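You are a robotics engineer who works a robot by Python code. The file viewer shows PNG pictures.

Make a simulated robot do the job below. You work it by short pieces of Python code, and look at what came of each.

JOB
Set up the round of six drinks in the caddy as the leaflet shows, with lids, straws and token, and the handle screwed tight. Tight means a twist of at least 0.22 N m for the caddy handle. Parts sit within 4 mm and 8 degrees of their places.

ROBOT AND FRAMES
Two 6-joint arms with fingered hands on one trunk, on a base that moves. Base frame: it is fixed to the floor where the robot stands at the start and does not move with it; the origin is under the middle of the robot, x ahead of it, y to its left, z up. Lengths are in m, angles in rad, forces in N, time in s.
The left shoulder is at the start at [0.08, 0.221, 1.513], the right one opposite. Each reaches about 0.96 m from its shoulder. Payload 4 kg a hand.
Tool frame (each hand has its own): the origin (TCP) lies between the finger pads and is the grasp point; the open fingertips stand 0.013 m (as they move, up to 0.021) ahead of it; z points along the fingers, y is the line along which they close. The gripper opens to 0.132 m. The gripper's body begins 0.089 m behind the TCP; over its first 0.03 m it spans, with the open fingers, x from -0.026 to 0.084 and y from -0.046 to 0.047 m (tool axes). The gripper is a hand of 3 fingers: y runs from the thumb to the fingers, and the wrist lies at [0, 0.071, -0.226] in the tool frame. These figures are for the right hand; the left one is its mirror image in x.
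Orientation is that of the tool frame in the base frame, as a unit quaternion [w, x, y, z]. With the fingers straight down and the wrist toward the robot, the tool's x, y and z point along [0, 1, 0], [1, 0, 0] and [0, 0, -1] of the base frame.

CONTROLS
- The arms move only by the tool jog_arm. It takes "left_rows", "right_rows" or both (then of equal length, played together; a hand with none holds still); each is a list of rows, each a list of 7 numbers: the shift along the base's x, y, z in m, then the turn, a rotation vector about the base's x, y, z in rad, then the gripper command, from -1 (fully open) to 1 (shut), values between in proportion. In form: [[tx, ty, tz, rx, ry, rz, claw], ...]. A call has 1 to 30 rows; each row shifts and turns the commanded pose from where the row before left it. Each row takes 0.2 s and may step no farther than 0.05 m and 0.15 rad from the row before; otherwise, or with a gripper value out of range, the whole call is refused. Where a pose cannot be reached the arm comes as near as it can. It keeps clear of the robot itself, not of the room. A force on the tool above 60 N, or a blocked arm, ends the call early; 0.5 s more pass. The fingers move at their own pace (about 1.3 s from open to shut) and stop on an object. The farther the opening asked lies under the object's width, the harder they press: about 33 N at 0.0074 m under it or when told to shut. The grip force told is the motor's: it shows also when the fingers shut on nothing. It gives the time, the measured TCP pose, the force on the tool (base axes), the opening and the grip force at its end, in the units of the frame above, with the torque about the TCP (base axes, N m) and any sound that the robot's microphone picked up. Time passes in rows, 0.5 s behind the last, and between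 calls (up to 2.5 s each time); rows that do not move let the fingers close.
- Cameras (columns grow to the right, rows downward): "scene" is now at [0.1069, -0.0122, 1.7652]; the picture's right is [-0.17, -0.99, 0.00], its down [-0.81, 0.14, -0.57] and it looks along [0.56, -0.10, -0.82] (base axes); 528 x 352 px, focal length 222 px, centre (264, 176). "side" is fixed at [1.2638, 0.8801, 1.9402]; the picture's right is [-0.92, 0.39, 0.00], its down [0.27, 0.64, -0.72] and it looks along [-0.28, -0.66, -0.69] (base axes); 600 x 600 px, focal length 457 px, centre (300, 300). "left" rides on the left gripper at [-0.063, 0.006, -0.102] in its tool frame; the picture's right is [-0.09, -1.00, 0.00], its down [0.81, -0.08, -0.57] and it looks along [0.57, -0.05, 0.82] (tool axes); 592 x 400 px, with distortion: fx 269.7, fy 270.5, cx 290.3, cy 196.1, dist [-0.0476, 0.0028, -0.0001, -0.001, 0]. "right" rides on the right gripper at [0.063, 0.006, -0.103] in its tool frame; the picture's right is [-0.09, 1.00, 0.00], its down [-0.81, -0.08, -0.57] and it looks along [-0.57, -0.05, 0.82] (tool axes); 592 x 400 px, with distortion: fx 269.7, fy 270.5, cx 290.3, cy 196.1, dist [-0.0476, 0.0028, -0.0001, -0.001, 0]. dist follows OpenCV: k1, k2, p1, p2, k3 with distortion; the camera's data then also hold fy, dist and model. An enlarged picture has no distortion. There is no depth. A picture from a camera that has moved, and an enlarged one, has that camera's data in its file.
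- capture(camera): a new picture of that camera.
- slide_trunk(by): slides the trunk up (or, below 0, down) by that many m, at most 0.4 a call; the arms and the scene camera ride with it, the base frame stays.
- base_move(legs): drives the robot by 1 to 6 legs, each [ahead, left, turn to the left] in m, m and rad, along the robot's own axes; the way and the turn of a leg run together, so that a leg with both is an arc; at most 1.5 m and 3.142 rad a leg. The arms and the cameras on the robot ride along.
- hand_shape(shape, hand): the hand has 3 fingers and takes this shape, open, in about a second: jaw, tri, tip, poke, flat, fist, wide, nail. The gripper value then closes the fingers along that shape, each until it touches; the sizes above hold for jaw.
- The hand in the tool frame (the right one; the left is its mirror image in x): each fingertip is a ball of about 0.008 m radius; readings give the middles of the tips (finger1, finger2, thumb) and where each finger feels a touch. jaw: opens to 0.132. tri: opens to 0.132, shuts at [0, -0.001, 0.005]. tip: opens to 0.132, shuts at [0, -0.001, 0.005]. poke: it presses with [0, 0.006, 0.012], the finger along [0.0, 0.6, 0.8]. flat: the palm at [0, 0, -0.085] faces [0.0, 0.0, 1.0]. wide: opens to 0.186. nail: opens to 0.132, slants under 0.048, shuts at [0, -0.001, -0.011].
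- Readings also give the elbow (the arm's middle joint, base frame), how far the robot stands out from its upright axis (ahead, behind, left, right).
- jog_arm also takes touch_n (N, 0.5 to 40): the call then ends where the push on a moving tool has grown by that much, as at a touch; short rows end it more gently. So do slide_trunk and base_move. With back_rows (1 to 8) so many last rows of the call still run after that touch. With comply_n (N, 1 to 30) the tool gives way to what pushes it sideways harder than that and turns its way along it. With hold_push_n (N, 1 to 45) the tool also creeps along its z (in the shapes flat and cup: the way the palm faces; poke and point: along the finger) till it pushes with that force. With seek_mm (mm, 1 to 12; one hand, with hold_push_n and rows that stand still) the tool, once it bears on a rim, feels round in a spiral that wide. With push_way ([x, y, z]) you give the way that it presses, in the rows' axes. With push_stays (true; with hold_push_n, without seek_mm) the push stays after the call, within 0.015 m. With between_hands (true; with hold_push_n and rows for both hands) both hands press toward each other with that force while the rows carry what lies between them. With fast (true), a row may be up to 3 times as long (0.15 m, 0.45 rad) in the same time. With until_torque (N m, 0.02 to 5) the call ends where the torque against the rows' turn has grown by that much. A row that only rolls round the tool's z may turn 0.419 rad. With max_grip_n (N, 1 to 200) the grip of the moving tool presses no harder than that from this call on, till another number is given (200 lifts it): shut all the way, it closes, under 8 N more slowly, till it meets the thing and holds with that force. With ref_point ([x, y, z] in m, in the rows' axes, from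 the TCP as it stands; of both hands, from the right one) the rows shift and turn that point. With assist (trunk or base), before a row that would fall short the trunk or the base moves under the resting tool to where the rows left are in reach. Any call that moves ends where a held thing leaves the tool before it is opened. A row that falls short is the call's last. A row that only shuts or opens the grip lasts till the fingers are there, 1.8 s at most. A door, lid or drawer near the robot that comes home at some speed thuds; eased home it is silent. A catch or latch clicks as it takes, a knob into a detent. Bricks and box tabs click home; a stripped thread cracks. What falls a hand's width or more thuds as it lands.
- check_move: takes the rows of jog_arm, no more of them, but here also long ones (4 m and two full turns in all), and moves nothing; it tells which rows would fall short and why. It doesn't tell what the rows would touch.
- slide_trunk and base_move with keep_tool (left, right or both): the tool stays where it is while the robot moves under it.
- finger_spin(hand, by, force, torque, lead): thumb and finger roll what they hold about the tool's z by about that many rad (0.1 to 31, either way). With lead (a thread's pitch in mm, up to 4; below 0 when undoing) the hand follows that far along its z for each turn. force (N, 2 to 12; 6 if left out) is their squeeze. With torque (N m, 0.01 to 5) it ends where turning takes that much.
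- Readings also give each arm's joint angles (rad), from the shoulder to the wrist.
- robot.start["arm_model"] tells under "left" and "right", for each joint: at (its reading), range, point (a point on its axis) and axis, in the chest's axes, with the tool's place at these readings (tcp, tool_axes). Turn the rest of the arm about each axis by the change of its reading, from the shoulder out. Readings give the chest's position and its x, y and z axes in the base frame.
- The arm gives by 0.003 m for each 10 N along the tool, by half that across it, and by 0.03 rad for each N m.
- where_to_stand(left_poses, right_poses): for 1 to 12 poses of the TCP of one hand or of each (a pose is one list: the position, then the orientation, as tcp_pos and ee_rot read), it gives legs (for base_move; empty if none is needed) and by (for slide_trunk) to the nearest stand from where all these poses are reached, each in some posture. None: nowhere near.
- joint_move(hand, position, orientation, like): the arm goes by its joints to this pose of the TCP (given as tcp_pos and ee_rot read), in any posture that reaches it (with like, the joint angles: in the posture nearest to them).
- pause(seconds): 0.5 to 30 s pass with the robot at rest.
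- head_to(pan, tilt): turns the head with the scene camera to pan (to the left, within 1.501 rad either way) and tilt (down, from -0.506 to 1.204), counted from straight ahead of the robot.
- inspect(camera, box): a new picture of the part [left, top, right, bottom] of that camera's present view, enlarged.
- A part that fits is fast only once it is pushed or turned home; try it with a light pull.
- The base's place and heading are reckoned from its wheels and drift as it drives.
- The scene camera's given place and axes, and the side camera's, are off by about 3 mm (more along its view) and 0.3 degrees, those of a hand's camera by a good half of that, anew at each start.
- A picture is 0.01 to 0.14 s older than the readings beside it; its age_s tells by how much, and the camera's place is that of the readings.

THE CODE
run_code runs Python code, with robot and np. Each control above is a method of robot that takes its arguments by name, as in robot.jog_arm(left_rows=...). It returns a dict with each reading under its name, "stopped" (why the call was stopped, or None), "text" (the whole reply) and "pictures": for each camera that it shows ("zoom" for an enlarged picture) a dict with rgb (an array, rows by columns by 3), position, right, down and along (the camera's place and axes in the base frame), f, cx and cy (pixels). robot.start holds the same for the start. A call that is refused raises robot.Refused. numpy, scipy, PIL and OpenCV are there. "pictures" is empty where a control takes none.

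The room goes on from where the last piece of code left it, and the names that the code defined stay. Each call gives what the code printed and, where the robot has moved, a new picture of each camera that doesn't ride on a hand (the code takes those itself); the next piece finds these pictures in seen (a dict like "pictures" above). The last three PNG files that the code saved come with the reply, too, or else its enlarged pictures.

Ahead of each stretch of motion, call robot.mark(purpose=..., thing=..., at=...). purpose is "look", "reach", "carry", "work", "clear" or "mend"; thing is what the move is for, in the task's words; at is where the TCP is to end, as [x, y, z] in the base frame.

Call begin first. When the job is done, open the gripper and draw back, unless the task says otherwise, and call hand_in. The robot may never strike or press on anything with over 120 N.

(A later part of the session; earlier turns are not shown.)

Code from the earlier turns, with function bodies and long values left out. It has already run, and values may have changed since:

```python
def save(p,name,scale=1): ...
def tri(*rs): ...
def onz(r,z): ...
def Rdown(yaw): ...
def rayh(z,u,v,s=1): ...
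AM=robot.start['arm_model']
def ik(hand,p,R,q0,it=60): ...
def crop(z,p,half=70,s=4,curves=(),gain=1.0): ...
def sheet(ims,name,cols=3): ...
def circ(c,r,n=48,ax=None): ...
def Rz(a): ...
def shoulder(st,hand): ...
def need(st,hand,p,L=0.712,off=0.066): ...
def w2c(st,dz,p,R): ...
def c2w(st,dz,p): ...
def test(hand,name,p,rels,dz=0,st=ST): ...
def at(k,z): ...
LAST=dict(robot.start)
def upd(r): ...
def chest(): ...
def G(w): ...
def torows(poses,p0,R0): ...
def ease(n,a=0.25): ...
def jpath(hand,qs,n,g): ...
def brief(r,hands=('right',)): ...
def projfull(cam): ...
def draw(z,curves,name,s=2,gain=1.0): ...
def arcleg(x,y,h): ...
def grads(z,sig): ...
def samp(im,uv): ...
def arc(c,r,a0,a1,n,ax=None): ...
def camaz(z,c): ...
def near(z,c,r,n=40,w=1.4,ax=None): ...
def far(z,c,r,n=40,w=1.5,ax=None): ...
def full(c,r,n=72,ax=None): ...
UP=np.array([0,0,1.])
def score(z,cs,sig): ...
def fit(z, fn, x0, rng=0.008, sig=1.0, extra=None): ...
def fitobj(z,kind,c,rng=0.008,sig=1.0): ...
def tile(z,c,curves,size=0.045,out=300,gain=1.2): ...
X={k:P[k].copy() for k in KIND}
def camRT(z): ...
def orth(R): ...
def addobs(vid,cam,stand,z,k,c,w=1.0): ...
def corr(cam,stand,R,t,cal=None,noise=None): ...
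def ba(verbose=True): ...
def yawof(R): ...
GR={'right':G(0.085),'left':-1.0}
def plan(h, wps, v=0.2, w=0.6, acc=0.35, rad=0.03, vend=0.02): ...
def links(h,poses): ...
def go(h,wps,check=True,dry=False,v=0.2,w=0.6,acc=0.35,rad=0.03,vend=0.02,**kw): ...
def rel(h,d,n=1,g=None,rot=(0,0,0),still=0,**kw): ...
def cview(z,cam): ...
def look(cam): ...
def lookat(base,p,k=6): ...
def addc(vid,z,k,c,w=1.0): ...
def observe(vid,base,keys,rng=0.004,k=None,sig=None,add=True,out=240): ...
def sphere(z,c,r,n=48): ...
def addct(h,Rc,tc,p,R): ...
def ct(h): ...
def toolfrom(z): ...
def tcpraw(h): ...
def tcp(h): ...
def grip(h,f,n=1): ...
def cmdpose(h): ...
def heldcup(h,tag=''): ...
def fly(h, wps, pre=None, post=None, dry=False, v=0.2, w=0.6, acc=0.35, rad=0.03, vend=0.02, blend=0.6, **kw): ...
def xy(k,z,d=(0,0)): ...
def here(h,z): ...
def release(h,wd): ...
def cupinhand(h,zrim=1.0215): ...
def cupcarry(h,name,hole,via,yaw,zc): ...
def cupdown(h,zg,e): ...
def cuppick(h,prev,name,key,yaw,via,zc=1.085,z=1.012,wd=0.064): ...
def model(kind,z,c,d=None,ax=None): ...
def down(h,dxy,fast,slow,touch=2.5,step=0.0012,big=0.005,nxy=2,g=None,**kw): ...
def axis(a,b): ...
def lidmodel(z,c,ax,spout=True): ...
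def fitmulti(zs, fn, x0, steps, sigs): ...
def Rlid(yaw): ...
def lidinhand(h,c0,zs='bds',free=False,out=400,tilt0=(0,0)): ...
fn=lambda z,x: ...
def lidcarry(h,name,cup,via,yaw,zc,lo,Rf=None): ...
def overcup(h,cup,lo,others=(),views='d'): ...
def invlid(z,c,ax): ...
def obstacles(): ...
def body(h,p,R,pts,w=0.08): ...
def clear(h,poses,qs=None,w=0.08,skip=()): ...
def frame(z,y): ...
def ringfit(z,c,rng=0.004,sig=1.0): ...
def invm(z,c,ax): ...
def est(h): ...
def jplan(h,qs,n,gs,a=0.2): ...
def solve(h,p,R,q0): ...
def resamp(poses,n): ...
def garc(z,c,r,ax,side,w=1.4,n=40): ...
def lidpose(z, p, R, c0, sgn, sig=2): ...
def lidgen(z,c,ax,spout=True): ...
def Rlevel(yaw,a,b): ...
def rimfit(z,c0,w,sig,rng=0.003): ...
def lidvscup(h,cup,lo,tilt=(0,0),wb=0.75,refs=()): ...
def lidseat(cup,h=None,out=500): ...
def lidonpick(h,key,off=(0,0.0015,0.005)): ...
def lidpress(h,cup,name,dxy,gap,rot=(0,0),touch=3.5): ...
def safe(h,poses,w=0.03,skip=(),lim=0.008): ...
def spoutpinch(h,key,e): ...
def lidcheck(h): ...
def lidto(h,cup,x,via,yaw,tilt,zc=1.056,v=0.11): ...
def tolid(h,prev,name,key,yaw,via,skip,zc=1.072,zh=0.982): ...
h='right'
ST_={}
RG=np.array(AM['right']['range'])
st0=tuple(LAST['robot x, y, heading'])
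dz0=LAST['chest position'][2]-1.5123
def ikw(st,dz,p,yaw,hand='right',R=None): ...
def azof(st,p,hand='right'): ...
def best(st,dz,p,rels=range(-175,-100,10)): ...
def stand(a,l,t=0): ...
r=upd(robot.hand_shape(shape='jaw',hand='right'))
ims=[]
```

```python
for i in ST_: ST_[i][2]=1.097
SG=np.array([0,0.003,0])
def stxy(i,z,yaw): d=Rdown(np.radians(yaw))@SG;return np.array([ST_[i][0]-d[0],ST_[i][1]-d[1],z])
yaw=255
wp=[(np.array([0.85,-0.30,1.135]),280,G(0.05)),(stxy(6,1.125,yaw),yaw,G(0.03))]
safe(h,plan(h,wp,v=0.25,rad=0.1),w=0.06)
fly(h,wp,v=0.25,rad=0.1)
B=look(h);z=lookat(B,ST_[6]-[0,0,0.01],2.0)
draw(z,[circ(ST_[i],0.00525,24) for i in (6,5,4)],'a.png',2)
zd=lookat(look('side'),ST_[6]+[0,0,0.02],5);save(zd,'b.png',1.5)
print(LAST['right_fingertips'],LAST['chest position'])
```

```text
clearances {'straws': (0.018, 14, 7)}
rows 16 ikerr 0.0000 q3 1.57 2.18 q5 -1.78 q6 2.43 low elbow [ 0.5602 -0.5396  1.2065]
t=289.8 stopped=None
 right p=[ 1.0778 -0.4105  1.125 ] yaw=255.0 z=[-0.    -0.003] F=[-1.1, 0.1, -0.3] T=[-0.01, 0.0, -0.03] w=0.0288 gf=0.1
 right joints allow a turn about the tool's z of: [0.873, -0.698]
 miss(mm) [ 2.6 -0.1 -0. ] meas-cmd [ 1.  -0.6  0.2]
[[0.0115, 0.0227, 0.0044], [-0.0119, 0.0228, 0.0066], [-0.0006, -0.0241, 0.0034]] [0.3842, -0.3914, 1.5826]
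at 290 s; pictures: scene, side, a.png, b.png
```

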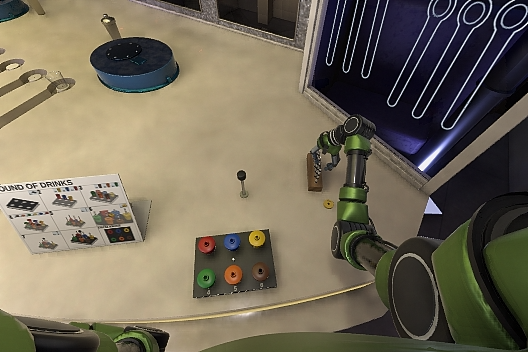

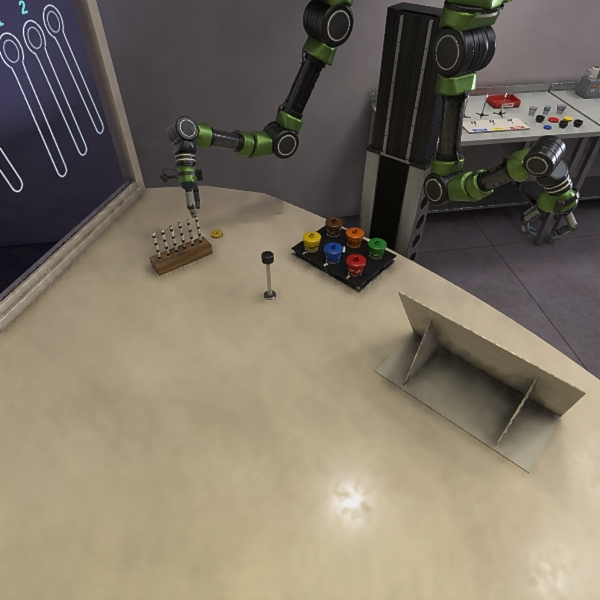

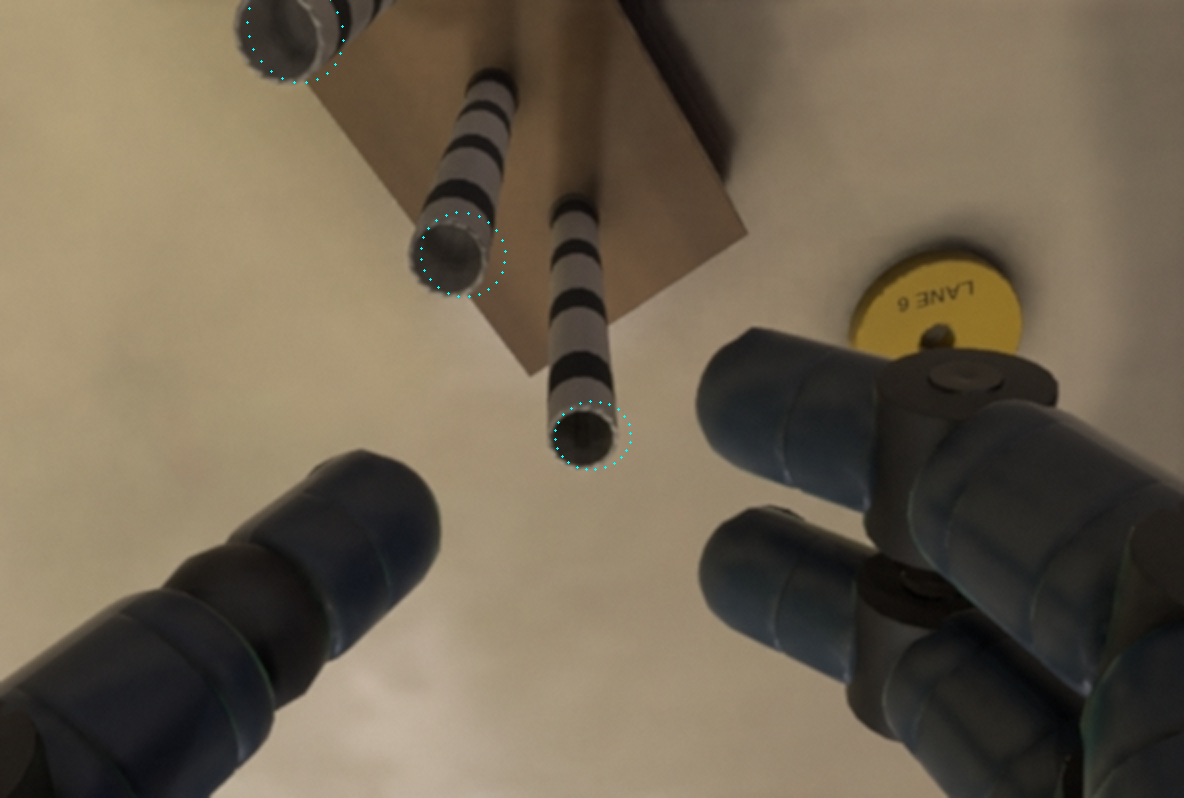

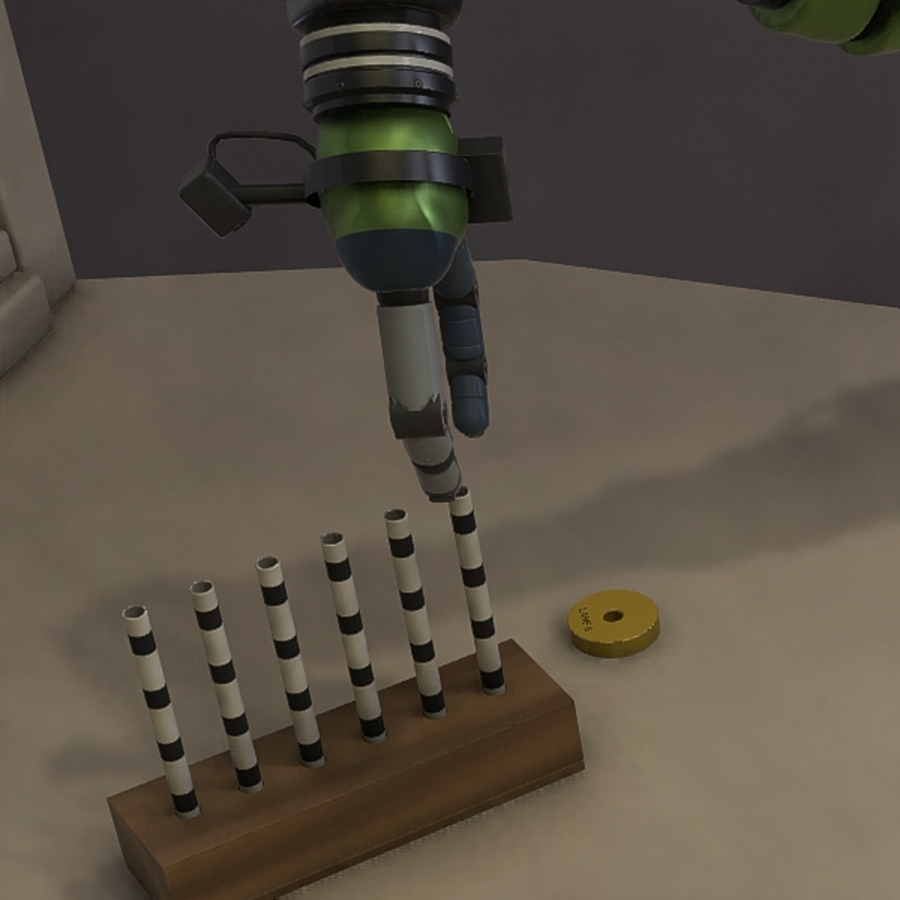

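```python
z=lookat(B,ST_[6]-[0,0,0.015],5.0);save(z,'a.png',2)
```

```text
at 290 s; pictures: a.png
```

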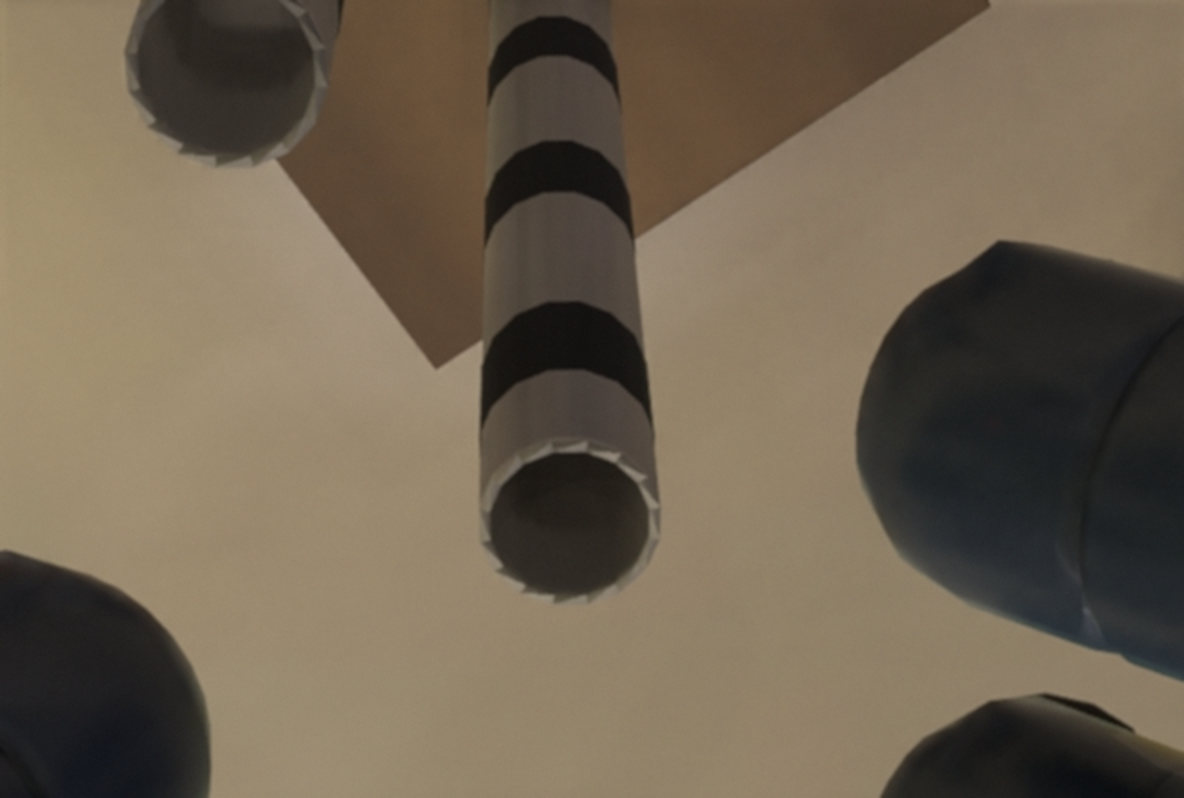

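```python
SD=dict(r=0.005,s0=0.0105,w=0.0095,per=0.028,L=0.14)
def strawgen(z,top,ax,s0=0.0,s1=0.105,ring=True,tip=False,sd=None):
    # top: middle of the upper end, ax: unit vector up; visible between s0 and s1 under the top
    sd=sd or SD;r=sd['r'];cs=[];v=z['position']-top;e1=v-ax*(v@ax);dist=np.linalg.norm(e1);e1/=dist;e2=np.cross(ax,e1)
    ca=min(0.99,r/dist);sa=np.sqrt(1-ca*ca);ss=np.linspace(s0+0.001,s1,40)
    for sg in(1,-1): cs.append((top+r*(ca*e1+sg*sa*e2)-np.outer(ss,ax),'e'))
    for k in range(5):
        for s in (sd['s0']+k*sd['per'],sd['s0']+sd['w']+k*sd['per']):
            if s0<s<s1: cs.append((garc(z,top-ax*s,r,ax,'n',1.0,12),'e'))
    if ring: cs.append((garc(z,top,r*0.88,ax,'n',3.0,30),'e'))
    if tip: cs.append((garc(z,top-ax*sd['L'],r,ax,'n',1.2,20),'e'))
    return cs
zb=lookat(B,ST_[6]-[0,0,0.04],3.0);zd=lookat(look('side'),ST_[5]-[0,0,0.04],6)
print(np.linalg.norm(ST_[6]-B['position']),z['f'])
# stripes from the side view, straw 4
fn=lambda z,x:strawgen(z,np.r_[x[:2],1.097],axis(x[2],0),sd=dict(SD,s0=x[3],w=x[4],per=x[5],r=x[6]))
for i in (2,3,4):
    x,s=fitmulti([zd],fn,[*ST_[i][:2],0,0.0105,0.0095,0.028,0.005],[.0004,.0004,.005,.0006,.0006,.0002,.0003],[1.0]);print(i,np.round(x,4),s)
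draw(zd,[c[0] for c in fn(zd,x)],'b.png',2)
fn=lambda z,y:strawgen(z,np.r_[y[:2],1.097],axis(y[2],y[3]),sd=dict(SD,s0=x[3],w=x[4],per=x[5],r=y[4]))
c0=onz(rayh(z,570,523,2),1.097);print(c0)
y,s=fitmulti([zb],fn,[*c0[:2],0,0,0.005],[.0003,.0003,.005,.005,.0002],[1.5]);print(np.round(y,4),s)
draw(zb,[c[0] for c in fn(zb,y)],'a.png',2)
```

```text
0.14673700430196257 1330.4
2 [ 1.1914 -0.3845  0.0015  0.0093  0.0096  0.0281  0.0047] 0.4985799193382263
3 [ 1.1622 -0.3922  0.0005  0.0094  0.0096  0.0281  0.0048] 0.5039988160133362
4 [ 1.1331 -0.3996  0.0006  0.0094  0.0095  0.0281  0.0048] 0.5031028985977173
[ 1.0746 -0.4119  1.097 ]
[ 1.0746 -0.4117 -0.0029  0.0037  0.0049] 0.43841126561164856
at 290 s; pictures: b.png, a.png
```

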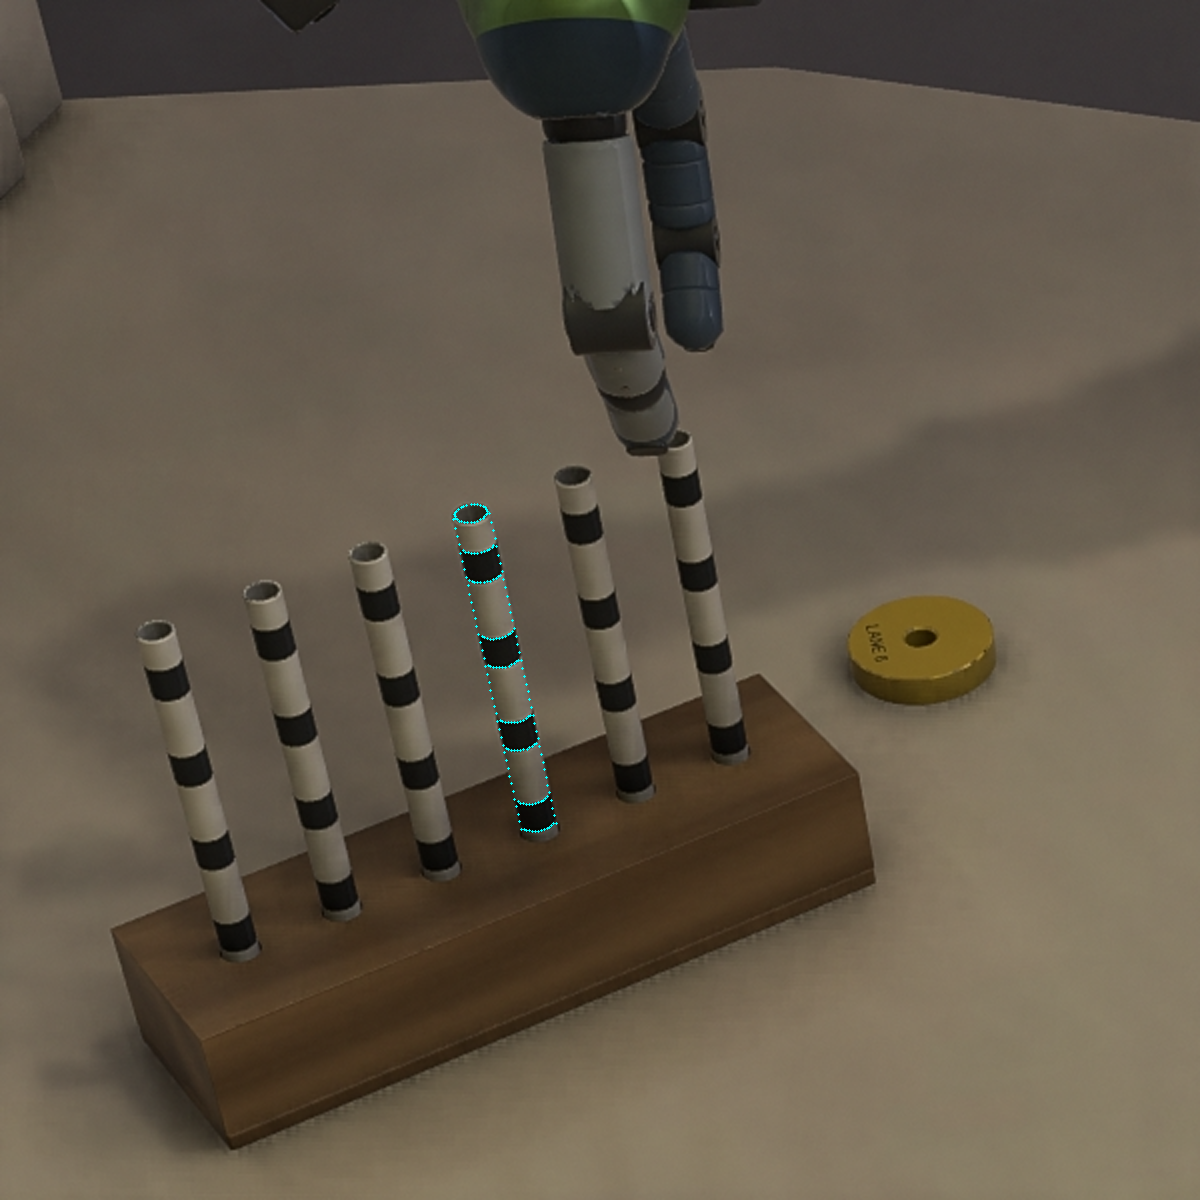

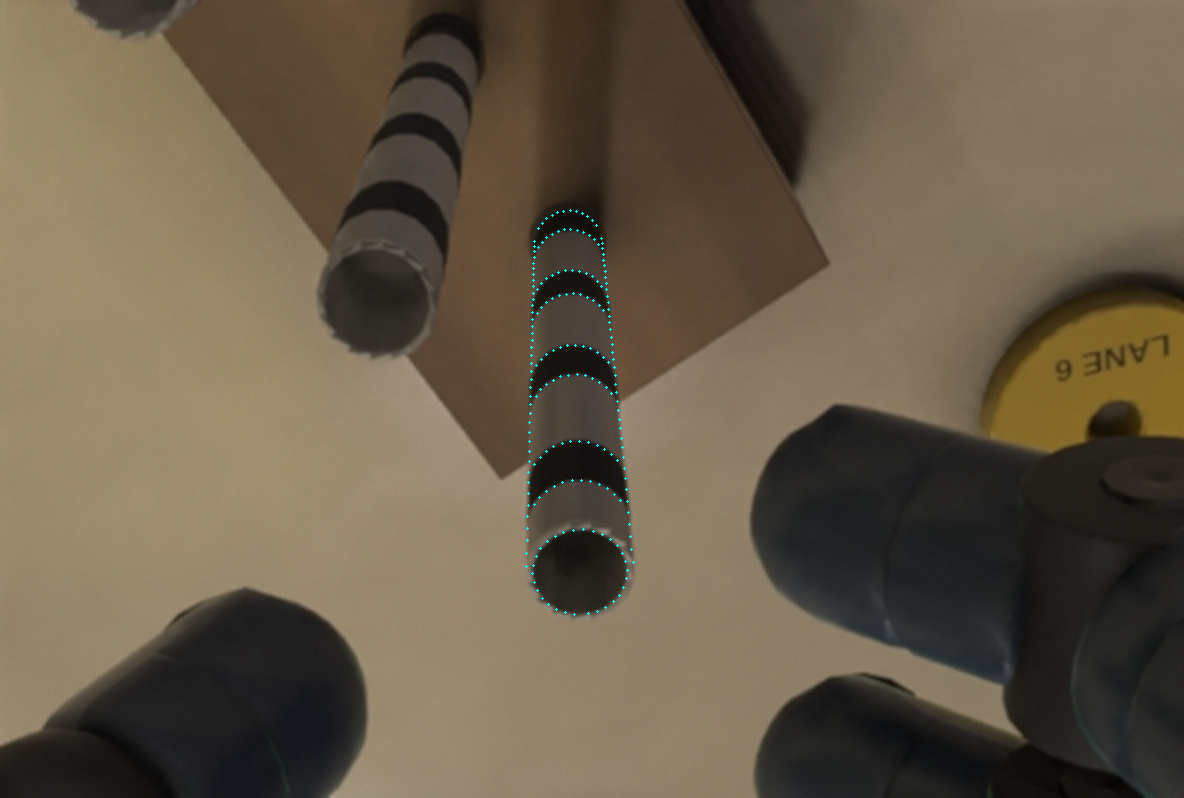

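```python
SD.update(r=0.0049,s0=0.0093,w=0.0095,per=0.028)
def strawpick(i,s0=0.0,ring=True):
    p,R=tcp(h);B=look(h);zb=lookat(B,ST_[i]-[0,0,0.04 if ring else 0.065],2.6)
    fn=lambda z,y:strawgen(z,np.r_[y[:2],1.097],axis(y[2],y[3]),s0=s0,ring=ring)
    y0,_=fit(zb,lambda y:fn(zb,np.r_[y,0,0]),ST_[i][:2],0.0035,1.5)
    y,s=fitmulti([zb],fn,np.r_[y0,0,0],[.0003,.0003,.004,.004],[1.5])
    c=np.r_[y[:2],1.097]-axis(y[2],y[3])*0.038;e=(c-(p+R@SG))[:2]
    print('straw',i,'top',np.round(y[:2],4),'tilt',np.round(np.degrees(y[2:]),1),'in tool',np.round(R.T@(c-p)*1000,1),'move',np.round(e*1000,1),'score %.2f'%s)
    return e,tile(zb,c,fn(zb,y),size=0.04,out=600)
e,t=strawpick(6)
p,R=tcp(h);g=GR[h];dz=1.064-est(h)[0][2]
rows=[[float(e[0])*f,float(e[1])*f,dz*k,0,0,0,g] for f,k in [(0.7,0.15),(0.3,0.3),(0,0.3),(0,0.18),(0,0.07)]]
r=upd(robot.jog_arm(right_rows=rows));brief(r)
e,t=strawpick(6,0.05,False);sheet([t],'a.png');print(LAST['right_fingertips'])
```

```text
straw 6 top [ 1.0746 -0.4118] tilt [-0.2  0.2] in tool [-2.6  2.  66. ] move [-2.2  1.4] score 0.44
t=291.1 stopped=None
 right p=[ 1.0747 -0.4086  1.0645] yaw=255.0 z=[ 0.    -0.002] F=[-0.5, -0.1, 0.2] T=[0.01, 0.01, -0.02] w=0.0288 gf=0.0
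 right joints allow a turn about the tool's z of: [0.873, -0.873]
straw 6 top [ 1.0727 -0.4117] tilt [-0.5  0.2] in tool [-0.8  3.6  5.5] move [-0.9 -0.4] score 0.37
[[0.0115, 0.0227, 0.0044], [-0.0119, 0.0228, 0.0066], [-0.0006, -0.0241, 0.0034]]
at 291 s; pictures: scene, side, a.png
```

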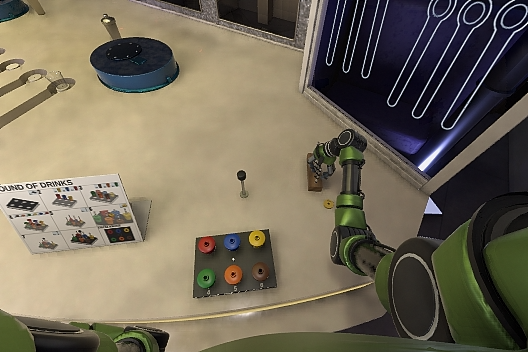

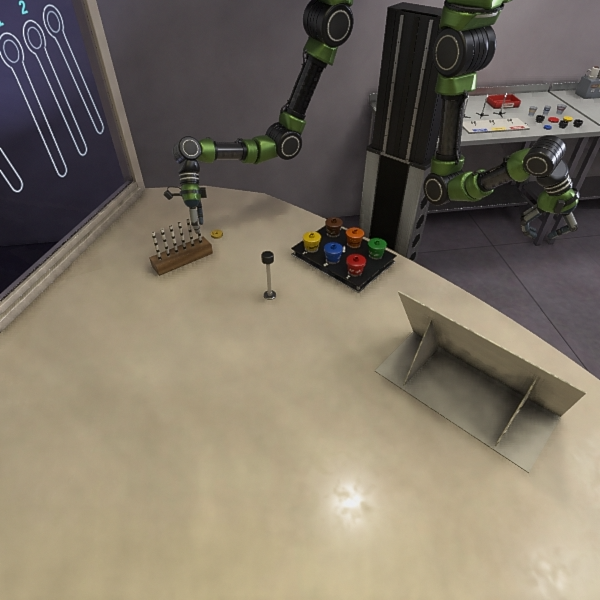

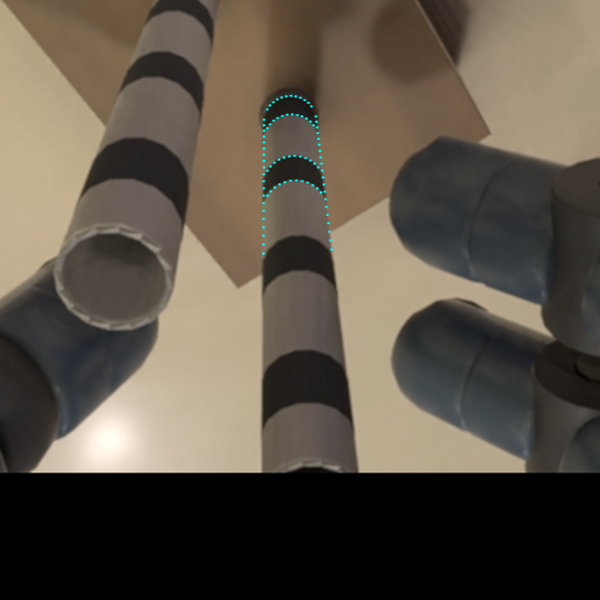

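```python
r=grip(h,4)
p,R=tcp(h);B=look(h);zb=lookat(B,p+R@np.array([0,0.003,0.015]),2.2);save(zb,'a.png',2)
e,t=strawpick(6,0.05,False)
```

```text
t=292.8 stopped=None
 right p=[ 1.0747 -0.4083  1.0643] yaw=255.0 z=[ 0.001 -0.002] F=[-0.7, 0.9, 0.0] T=[-0.01, 0.01, 0.01] w=0.0000 gf=3.1
 left_mean force: [-0.02, 0.02, -0.04]
 right_mean force: [-0.05, 0.08, 0.17]
 right_touch: [[0.0043, 0.0082, 0.0032], [-0.005, 0.0049, 0.0032], [-0.0008, 0.0019, 0.0036]]
 right joints allow a turn about the tool's z of: [0.873, -0.873]
[[0.0119, 0.0065, 0.0055], [-0.0124, 0.004, 0.006], [-0.0003, -0.0054, 0.0032]]
straw 6 top [ 1.0724 -0.4115] tilt [-0.2  1.1] in tool [-1.1  4.3  5.3] move [-1.4 -1. ] score 0.25
at 293 s; pictures: scene, side, a.png
```

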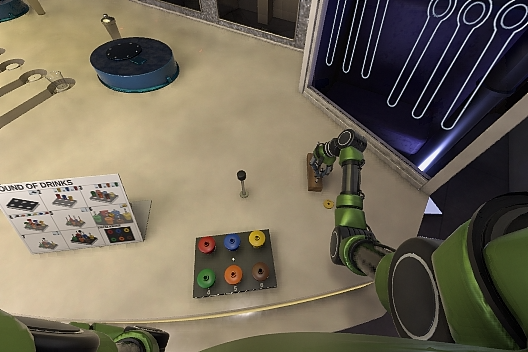

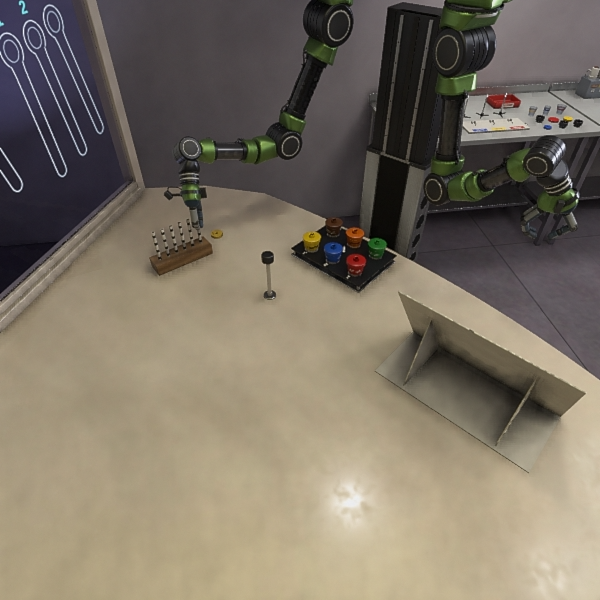

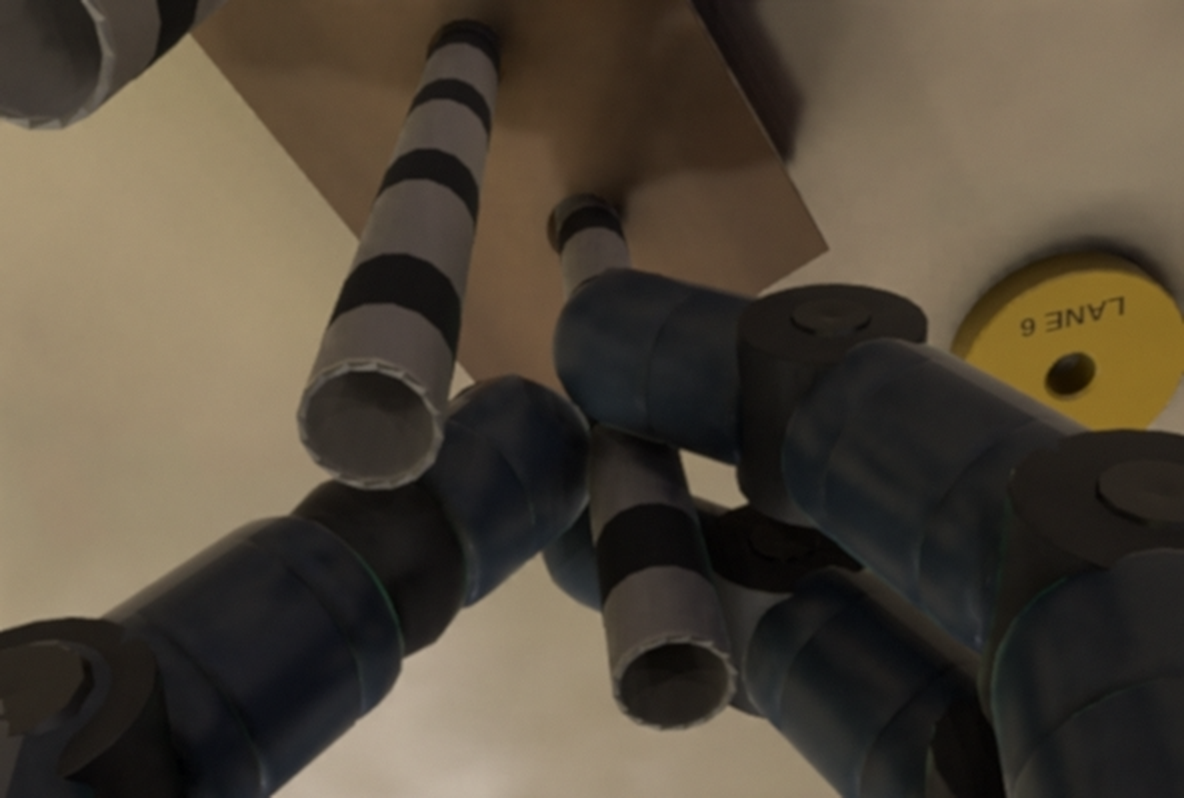

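```python
SPZ=1.042
def spout(k): return np.r_[X[k][:2],SPZ]
# spout places from the side and scene cameras
S=look('scene');D=look('side');SPT={}
for i in range(1,7):
    k='c%d'%i;zs=lookat(S,X[k],6);zd=lookat(D,X[k],6)
    fn=lambda z,y:lidgen(z,np.r_[y[:3]],UP)
    y,s=fitmulti([zs,zd],fn,np.r_[X[k][:2],1.032],[.0004]*3,[1.0,1.0]);SPT[k]=np.r_[y[:2],SPZ];print(k,np.round(y,4),np.round((y-X[k])*1000,1),'%.2f'%s)
yaw=303;tipl=np.array([-0.0005,0.0035,0.1075]);Rt=Rdown(np.radians(yaw));tgt=SPT['c4']+[0,0,0.012]-Rt@tipl
robot.mark(purpose='carry',thing='straw',at=[float(a) for a in tgt-[0,0,0.09]])
p=tcp(h)[0]
wp=[(np.r_[p[:2],1.135],None,None),(np.array([0.98,-0.37,1.17]),262,None),(tgt+[0.03,-0.015,0.004],yaw,None),(tgt,yaw,None)]
fly(h,wp,v=0.2,rad=0.025,dry=True)
ps=plan(h,wp,v=0.2,rad=0.025);print(np.round([q[0] for q in ps[:8]],4))
```

```text
c1 [ 0.6513 -0.083   1.0322] [-0.3 -0.2  1.8] 0.38
c2 [ 0.6908 -0.1667  1.0321] [-0.  -0.   1.6] 0.37
c3 [ 0.7312 -0.2498  1.032 ] [0.3 0.1 1.5] 0.41
c4 [ 0.5477 -0.133   1.0322] [ 0.9 -0.9  1.8] 0.37
c5 [ 0.5869 -0.2153  1.0322] [-0.6  0.5  1.7] 0.41
c6 [ 0.6262 -0.3004  1.0314] [ 0.1 -0.4  1. ] 0.32
rows 20 ikerr 0.0001 q3 1.48 2.27 q5 -1.84 q6 2.63 low elbow [ 0.5724 -0.5262  1.2073]
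[[ 1.0747 -0.4083  1.0771]
 [ 1.0747 -0.4083  1.1035]
 [ 1.0631 -0.4036  1.1374]
 [ 1.0292 -0.3899  1.1518]
 [ 0.9946 -0.3758  1.1644]
 [ 0.9597 -0.3587  1.1698]
 [ 0.9253 -0.3395  1.1694]
 [ 0.8909 -0.3203  1.169 ]]
at 293 s; pictures: scene, side, 1076_zoom.png, 1077_zoom.png, 1078_zoom.png
```

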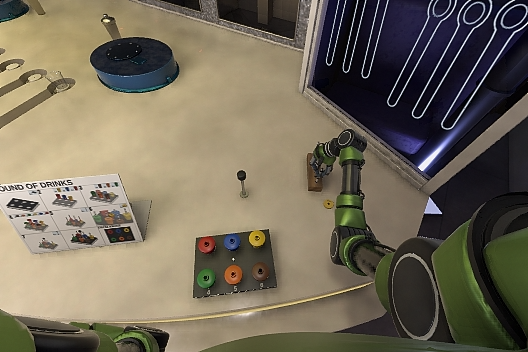

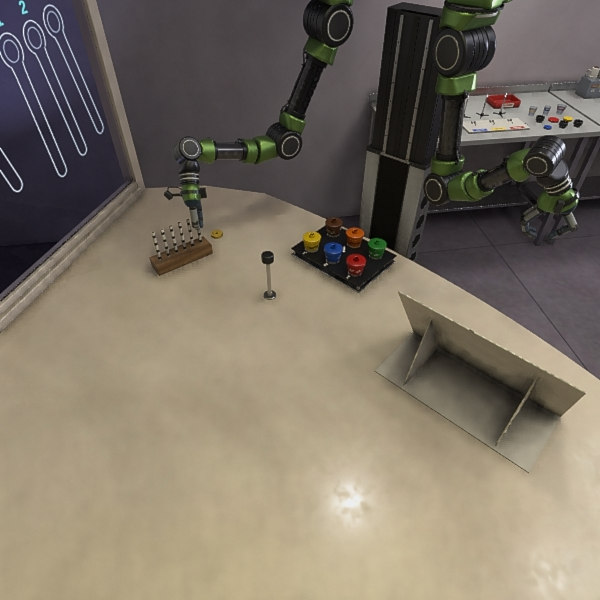

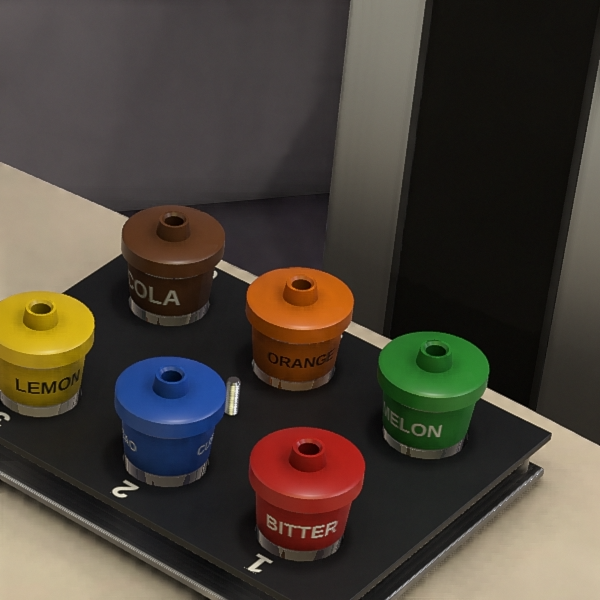

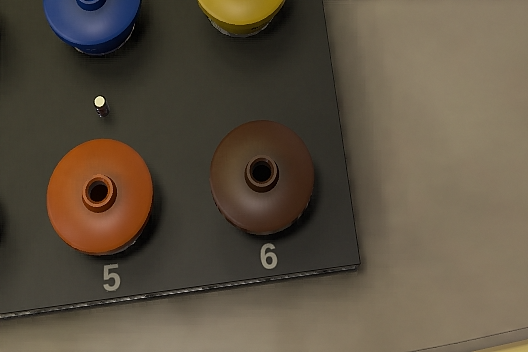

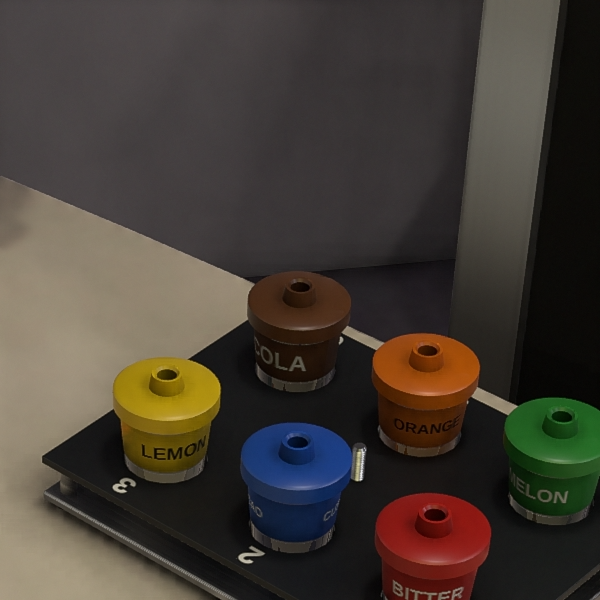

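```python
def held(x0=None,side=True,lidk=None,show=True):
    # straw in the tool: x = (tipx,tipy,tipz, a, b); up axis in tool = -(axis(a,b))
    p,R=tcp(h);B=look(h);x0=np.array([-0.0005,0.004,0.1075,0,-0.03]) if x0 is None else np.array(x0)
    def W(x): ax=-R@axis(x[3],x[4]);tip=p+R@x[:3];return tip+ax*SD['L'],ax,tip
    top,ax,tip=W(x0);zb=lookat(B,top-ax*0.045,2.3)
    def fn(z,x):
        top,ax,tip=W(x);return strawgen(z,top,ax,0.0,0.024,True)+strawgen(z,top,ax,0.098,0.139,False,True)
    best_=None
    for dx in (-0.004,0,0.004):
        for dy in (-0.004,0,0.004):
            x=x0+[dx,dy,0,dx/0.105,dy/0.105];x,s=fitmulti([zb],fn,x,[.0005,.0005,.0004,.005,.005],[1.5])
            if best_ is None or s>best_[1]: best_=(x,s)
    x,s=best_;top,ax,tip=W(x)
    print('hand: tip in tool',np.round(x[:3]*1000,1),'tilt tool',np.round(np.degrees(x[3:]),1),'world tilt',np.round(np.degrees(ax[:2]),1),'tip',np.round(tip,4),'score %.2f'%s)
    ims=[tile(zb,top-ax*0.045,fn(zb,x),size=0.04,out=600)]
    return x,zb,ims,(top,ax,tip)
g=GR[h]
r=upd(robot.jog_arm(right_rows=[[0,0,dz_,0,0,0,g] for dz_ in (0.008,0.017,0.02,0.012)]));brief(r);print(r['right_fingertips'])
x,zb,ims,(top,ax,tip)=held()
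zd=lookat(look('side'),top-ax*0.08,6)
ims.append(tile(zd,top-ax*0.08,strawgen(zd,top,ax,0.05,0.139,False,True),size=0.08,out=600));sheet(ims,'a.png')
```

```text
t=294.1 stopped=None
 right p=[ 1.0754 -0.4075  1.1216] yaw=255.0 z=[-0.    -0.002] F=[0.1, -0.7, 0.6] T=[-0.02, 0.01, 0.01] w=0.0000 gf=2.8
 right_touch: [[0.0054, 0.0074, 0.0044], [-0.005, 0.0052, 0.0025], [-0.0026, 0.0026, 0.003]]
 right joints allow a turn about the tool's z of: [0.873, -0.698]
[[0.0119, 0.0077, 0.0054], [-0.0124, 0.004, 0.006], [-0.0005, -0.0053, 0.0044]]
hand: tip in tool [ -2.    3.  104.1] tilt tool [-1.9 -2.9] world tilt [ 1.1 -3.1] tip [ 1.0726 -0.4101  1.0176] score 0.39
at 294 s; pictures: scene, side, a.png
```

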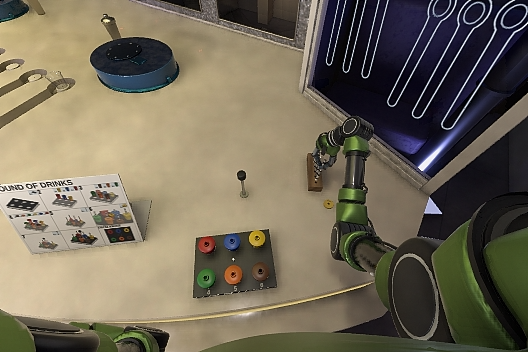

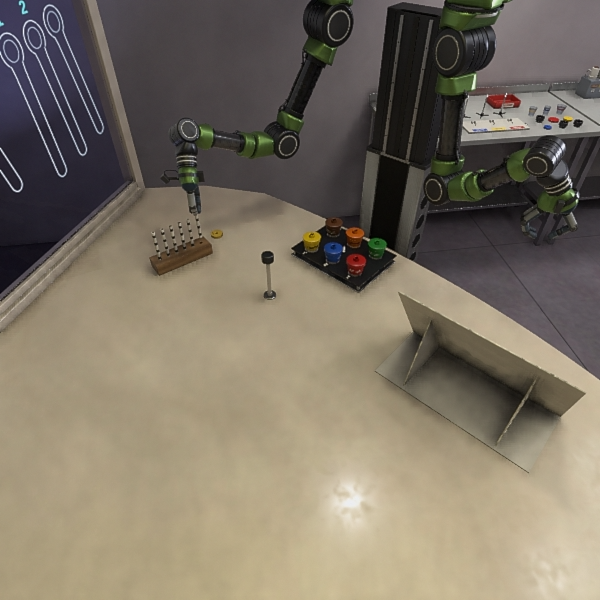

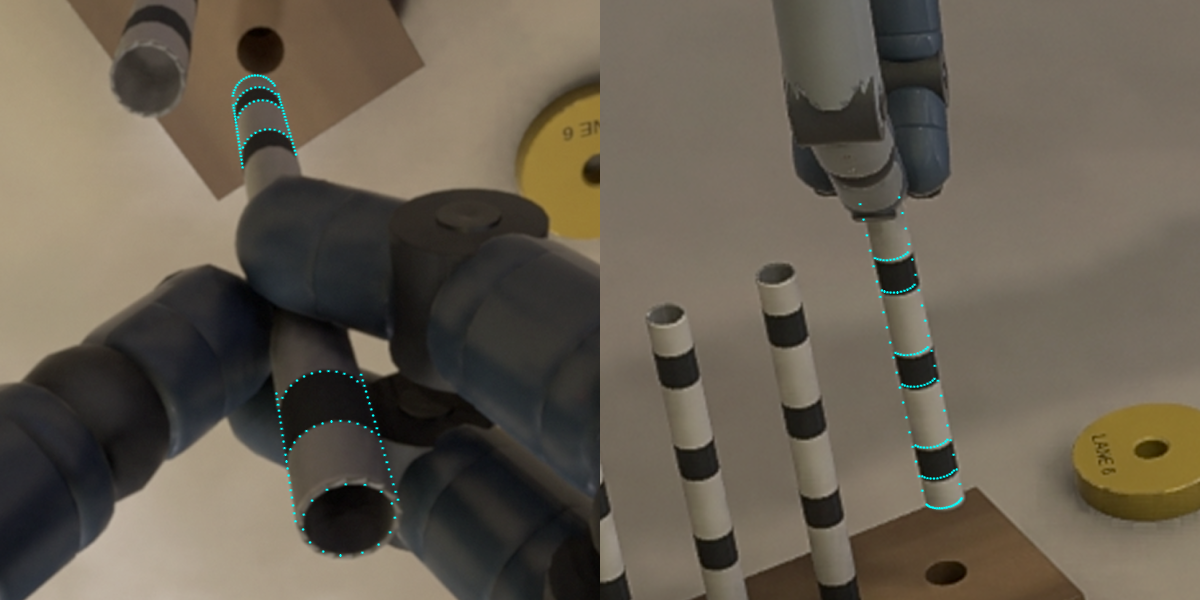

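```python
def held(u0=None,gx=-0.0003,quick=False):
    # u=(gy,l,a,b): the straw passes (gx,gy,0.004) in the tool, its tip lies l farther along axis(a,b)
    p,R=tcp(h);B=look(h);u0=np.array([0.006,0.103,0,-0.03]) if u0 is None else np.array(u0)
    def T(u): return np.array([gx,u[0],0.004])+axis(u[2],u[3])*u[1]
    def W(u): ax=-R@axis(u[2],u[3]);tip=p+R@T(u);return tip+ax*SD['L'],ax,tip
    top,ax,tip=W(u0);zb=lookat(B,top-ax*0.045,2.3)
    def fn(z,u):
        top,ax,tip=W(u);return strawgen(z,top,ax,0.0,0.024,True)+strawgen(z,top,ax,0.098,0.139,False,True)
    bs=None
    for da in ((0,) if quick else (-0.03,0,0.03)):
        for db in ((0,) if quick else (-0.03,0,0.03)):
            u,s=fitmulti([zb],fn,u0+[0,0,da,db],[.0005,.0006,.005,.005],[1.5])
            if bs is None or s>bs[1]: bs=(u,s)
    u,s=bs;top,ax,tip=W(u)
    print('hand: gy %.1f l %.1f'%(u[0]*1000,u[1]*1000),'tip in tool',np.round(T(u)*1000,1),'tilt tool',np.round(np.degrees(u[2:]),1),'world tilt',np.round(np.degrees(ax[:2]),1),'tip',np.round(tip,4),'score %.2f'%s)
    return dict(u=u,tl=T(u),top=top,ax=ax,tip=tip,B=B,im=tile(zb,top-ax*0.045,fn(zb,u),size=0.04,out=500),s=s)
def vsspout(k,H):
    # hand camera: lid near the tip
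    B=H['B'];z=lookat(B,SPT[k],4.0);c0=np.r_[SPT[k][:2],1.032]
    fn=lambda z,y:[(garc(z,np.r_[y[:2],1.032],0.0298,UP,'n',1.7,40),'e'),(garc(z,np.r_[y[:2],1.032-0.0096],0.0298,UP,'n',1.0,30),'e'),(garc(z,np.r_[y[:2],SPZ],0.0085,UP,'n',1.6,30),'e')]
    y,s=fit(z,lambda y:fn(z,y),c0[:2],0.005,1.5);sp=np.r_[y,SPZ];eh=H['tip']-sp
    print(' hand cam: spout d',np.round((sp-SPT[k])[:2]*1000,1),'score %.2f'%s,'tip-spout',np.round(eh*1000,1))
    i1=tile(z,sp,fn(z,y)+strawgen(z,H['top'],H['ax'],0.11,0.139,False,True),size=0.04,out=500)
    zd=lookat(look('side'),SPT[k]+[0,0,0.03],6)
    f2=lambda z,y:lidgen(z,np.r_[y[:2],1.032],UP);yl,sl=fit(zd,lambda y:f2(zd,y),SPT[k][:2],0.003,1.0);spd=np.r_[yl,SPZ]
    v=(zd['position']-spd)*[1,1,0];v/=np.linalg.norm(v);t=np.array([-v[1],v[0],0])
    def f3(z,w):
        ax=H['ax']+t*w[2];ax=ax/np.linalg.norm(ax);tip=spd+eh+t*w[0]+UP*w[1];return strawgen(z,tip+ax*SD['L'],ax,0.07,0.139,False,True)
    w0,_=fit(zd,lambda w:f3(zd,np.r_[w,0]),[0,0],0.004,1.0);w,s3=fitmulti([zd],f3,np.r_[w0,0],[.0004,.0004,.005],[1.0])
    print(' side cam: spout d',np.round((spd-SPT[k])[:2]*1000,1),'tip off hand estimate: across %.1f up %.1f tilt %.1f'%(w[0]*1000,w[1]*1000,np.degrees(w[2])),'score %.2f'%s3)
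    # both: slide the hand estimate along its ray and across so that the side view agrees
    d=H['tip']-B['position'];d/=np.linalg.norm(d);ds=spd+eh-zd['position'];ds/=np.linalg.norm(ds)
    e,res=tri((eh,d),(eh+t*w[0]+UP*w[1],ds));print(' both: tip-spout',np.round(e*1000,1),'miss %.1f'%(res[0]*2000))
    sheet([H['im'],i1,tile(zd,spd+[0,0,0.025],f2(zd,yl)+f3(zd,w),size=0.06,out=500)],'a.png');return e
def tospout(k,H,yaw,via,gap=0.012):
    Rt=Rlevel(yaw,*np.degrees(H['u'][2:]));tgt=SPT[k]+[0,0,gap]-Rt@H['tl']
    robot.mark(purpose='carry',thing='straw',at=[float(a) for a in tgt-[0,0,0.09]])
    u=np.r_[(via[-1][0]-tgt)[:2],0];u/=np.linalg.norm(u)
    wp=via+[(tgt+u*0.035+[0,0,0.004],Rt,None),(tgt,Rt,None)]
    fly(h,wp,v=0.22,rad=0.04)
    H=held(H['u'],quick=True);return H,vsspout(k,H)
H=held([0.0068,0.103,-0.02,-0.045])
H,e=tospout('c4',H,303,[(np.array([0.98,-0.37,1.168]),262,None)])
```

```text
hand: gy 8.2 l 102.6 tip in tool [ -2.6   3.  106.5] tilt tool [-1.3 -2.9] world tilt [ 0.5 -3. ] tip [ 1.072  -0.4099  1.0152] score 0.38
rows 18 ikerr 0.0001 q3 1.62 2.27 q5 -1.83 q6 2.64 low elbow [ 0.5724 -0.5243  1.2074]
t=298.7 stopped=None
 right p=[ 0.5428 -0.1247  1.1583] yaw=302.6 z=[ 0.044 -0.032] F=[0.8, 0.5, -0.3] T=[0.03, 0.03, 0.03] w=0.0000 gf=3.9
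 right_touch: [[0.0048, 0.0083, 0.0028], [-0.0051, 0.0051, 0.0034], [-0.0013, 0.0015, 0.0043]]
 right joints allow a turn about the tool's z of: [0.349, -0.698]
 miss(mm) [-0.5  1.1 -1.9] meas-cmd [-1.1  1.  -2.3]
hand: gy 8.8 l 102.6 tip in tool [ -1.6   6.3 106.6] tilt tool [-0.7 -1.4] world tilt [-1.1  1. ] tip [ 0.5495 -0.1343  1.0522] score 0.43
 hand cam: spout d [-0.2  0.9] score 0.32 tip-spout [ 2.1 -2.2 10.2]
 side cam: spout d [ 0.2 -0.1] tip off hand estimate: across -0.3 up 1.3 tilt -0.2 score 0.61
 both: tip-spout [ 2.5 -2.  11.9] miss 0.2
at 299 s; pictures: scene, side, a.png
```

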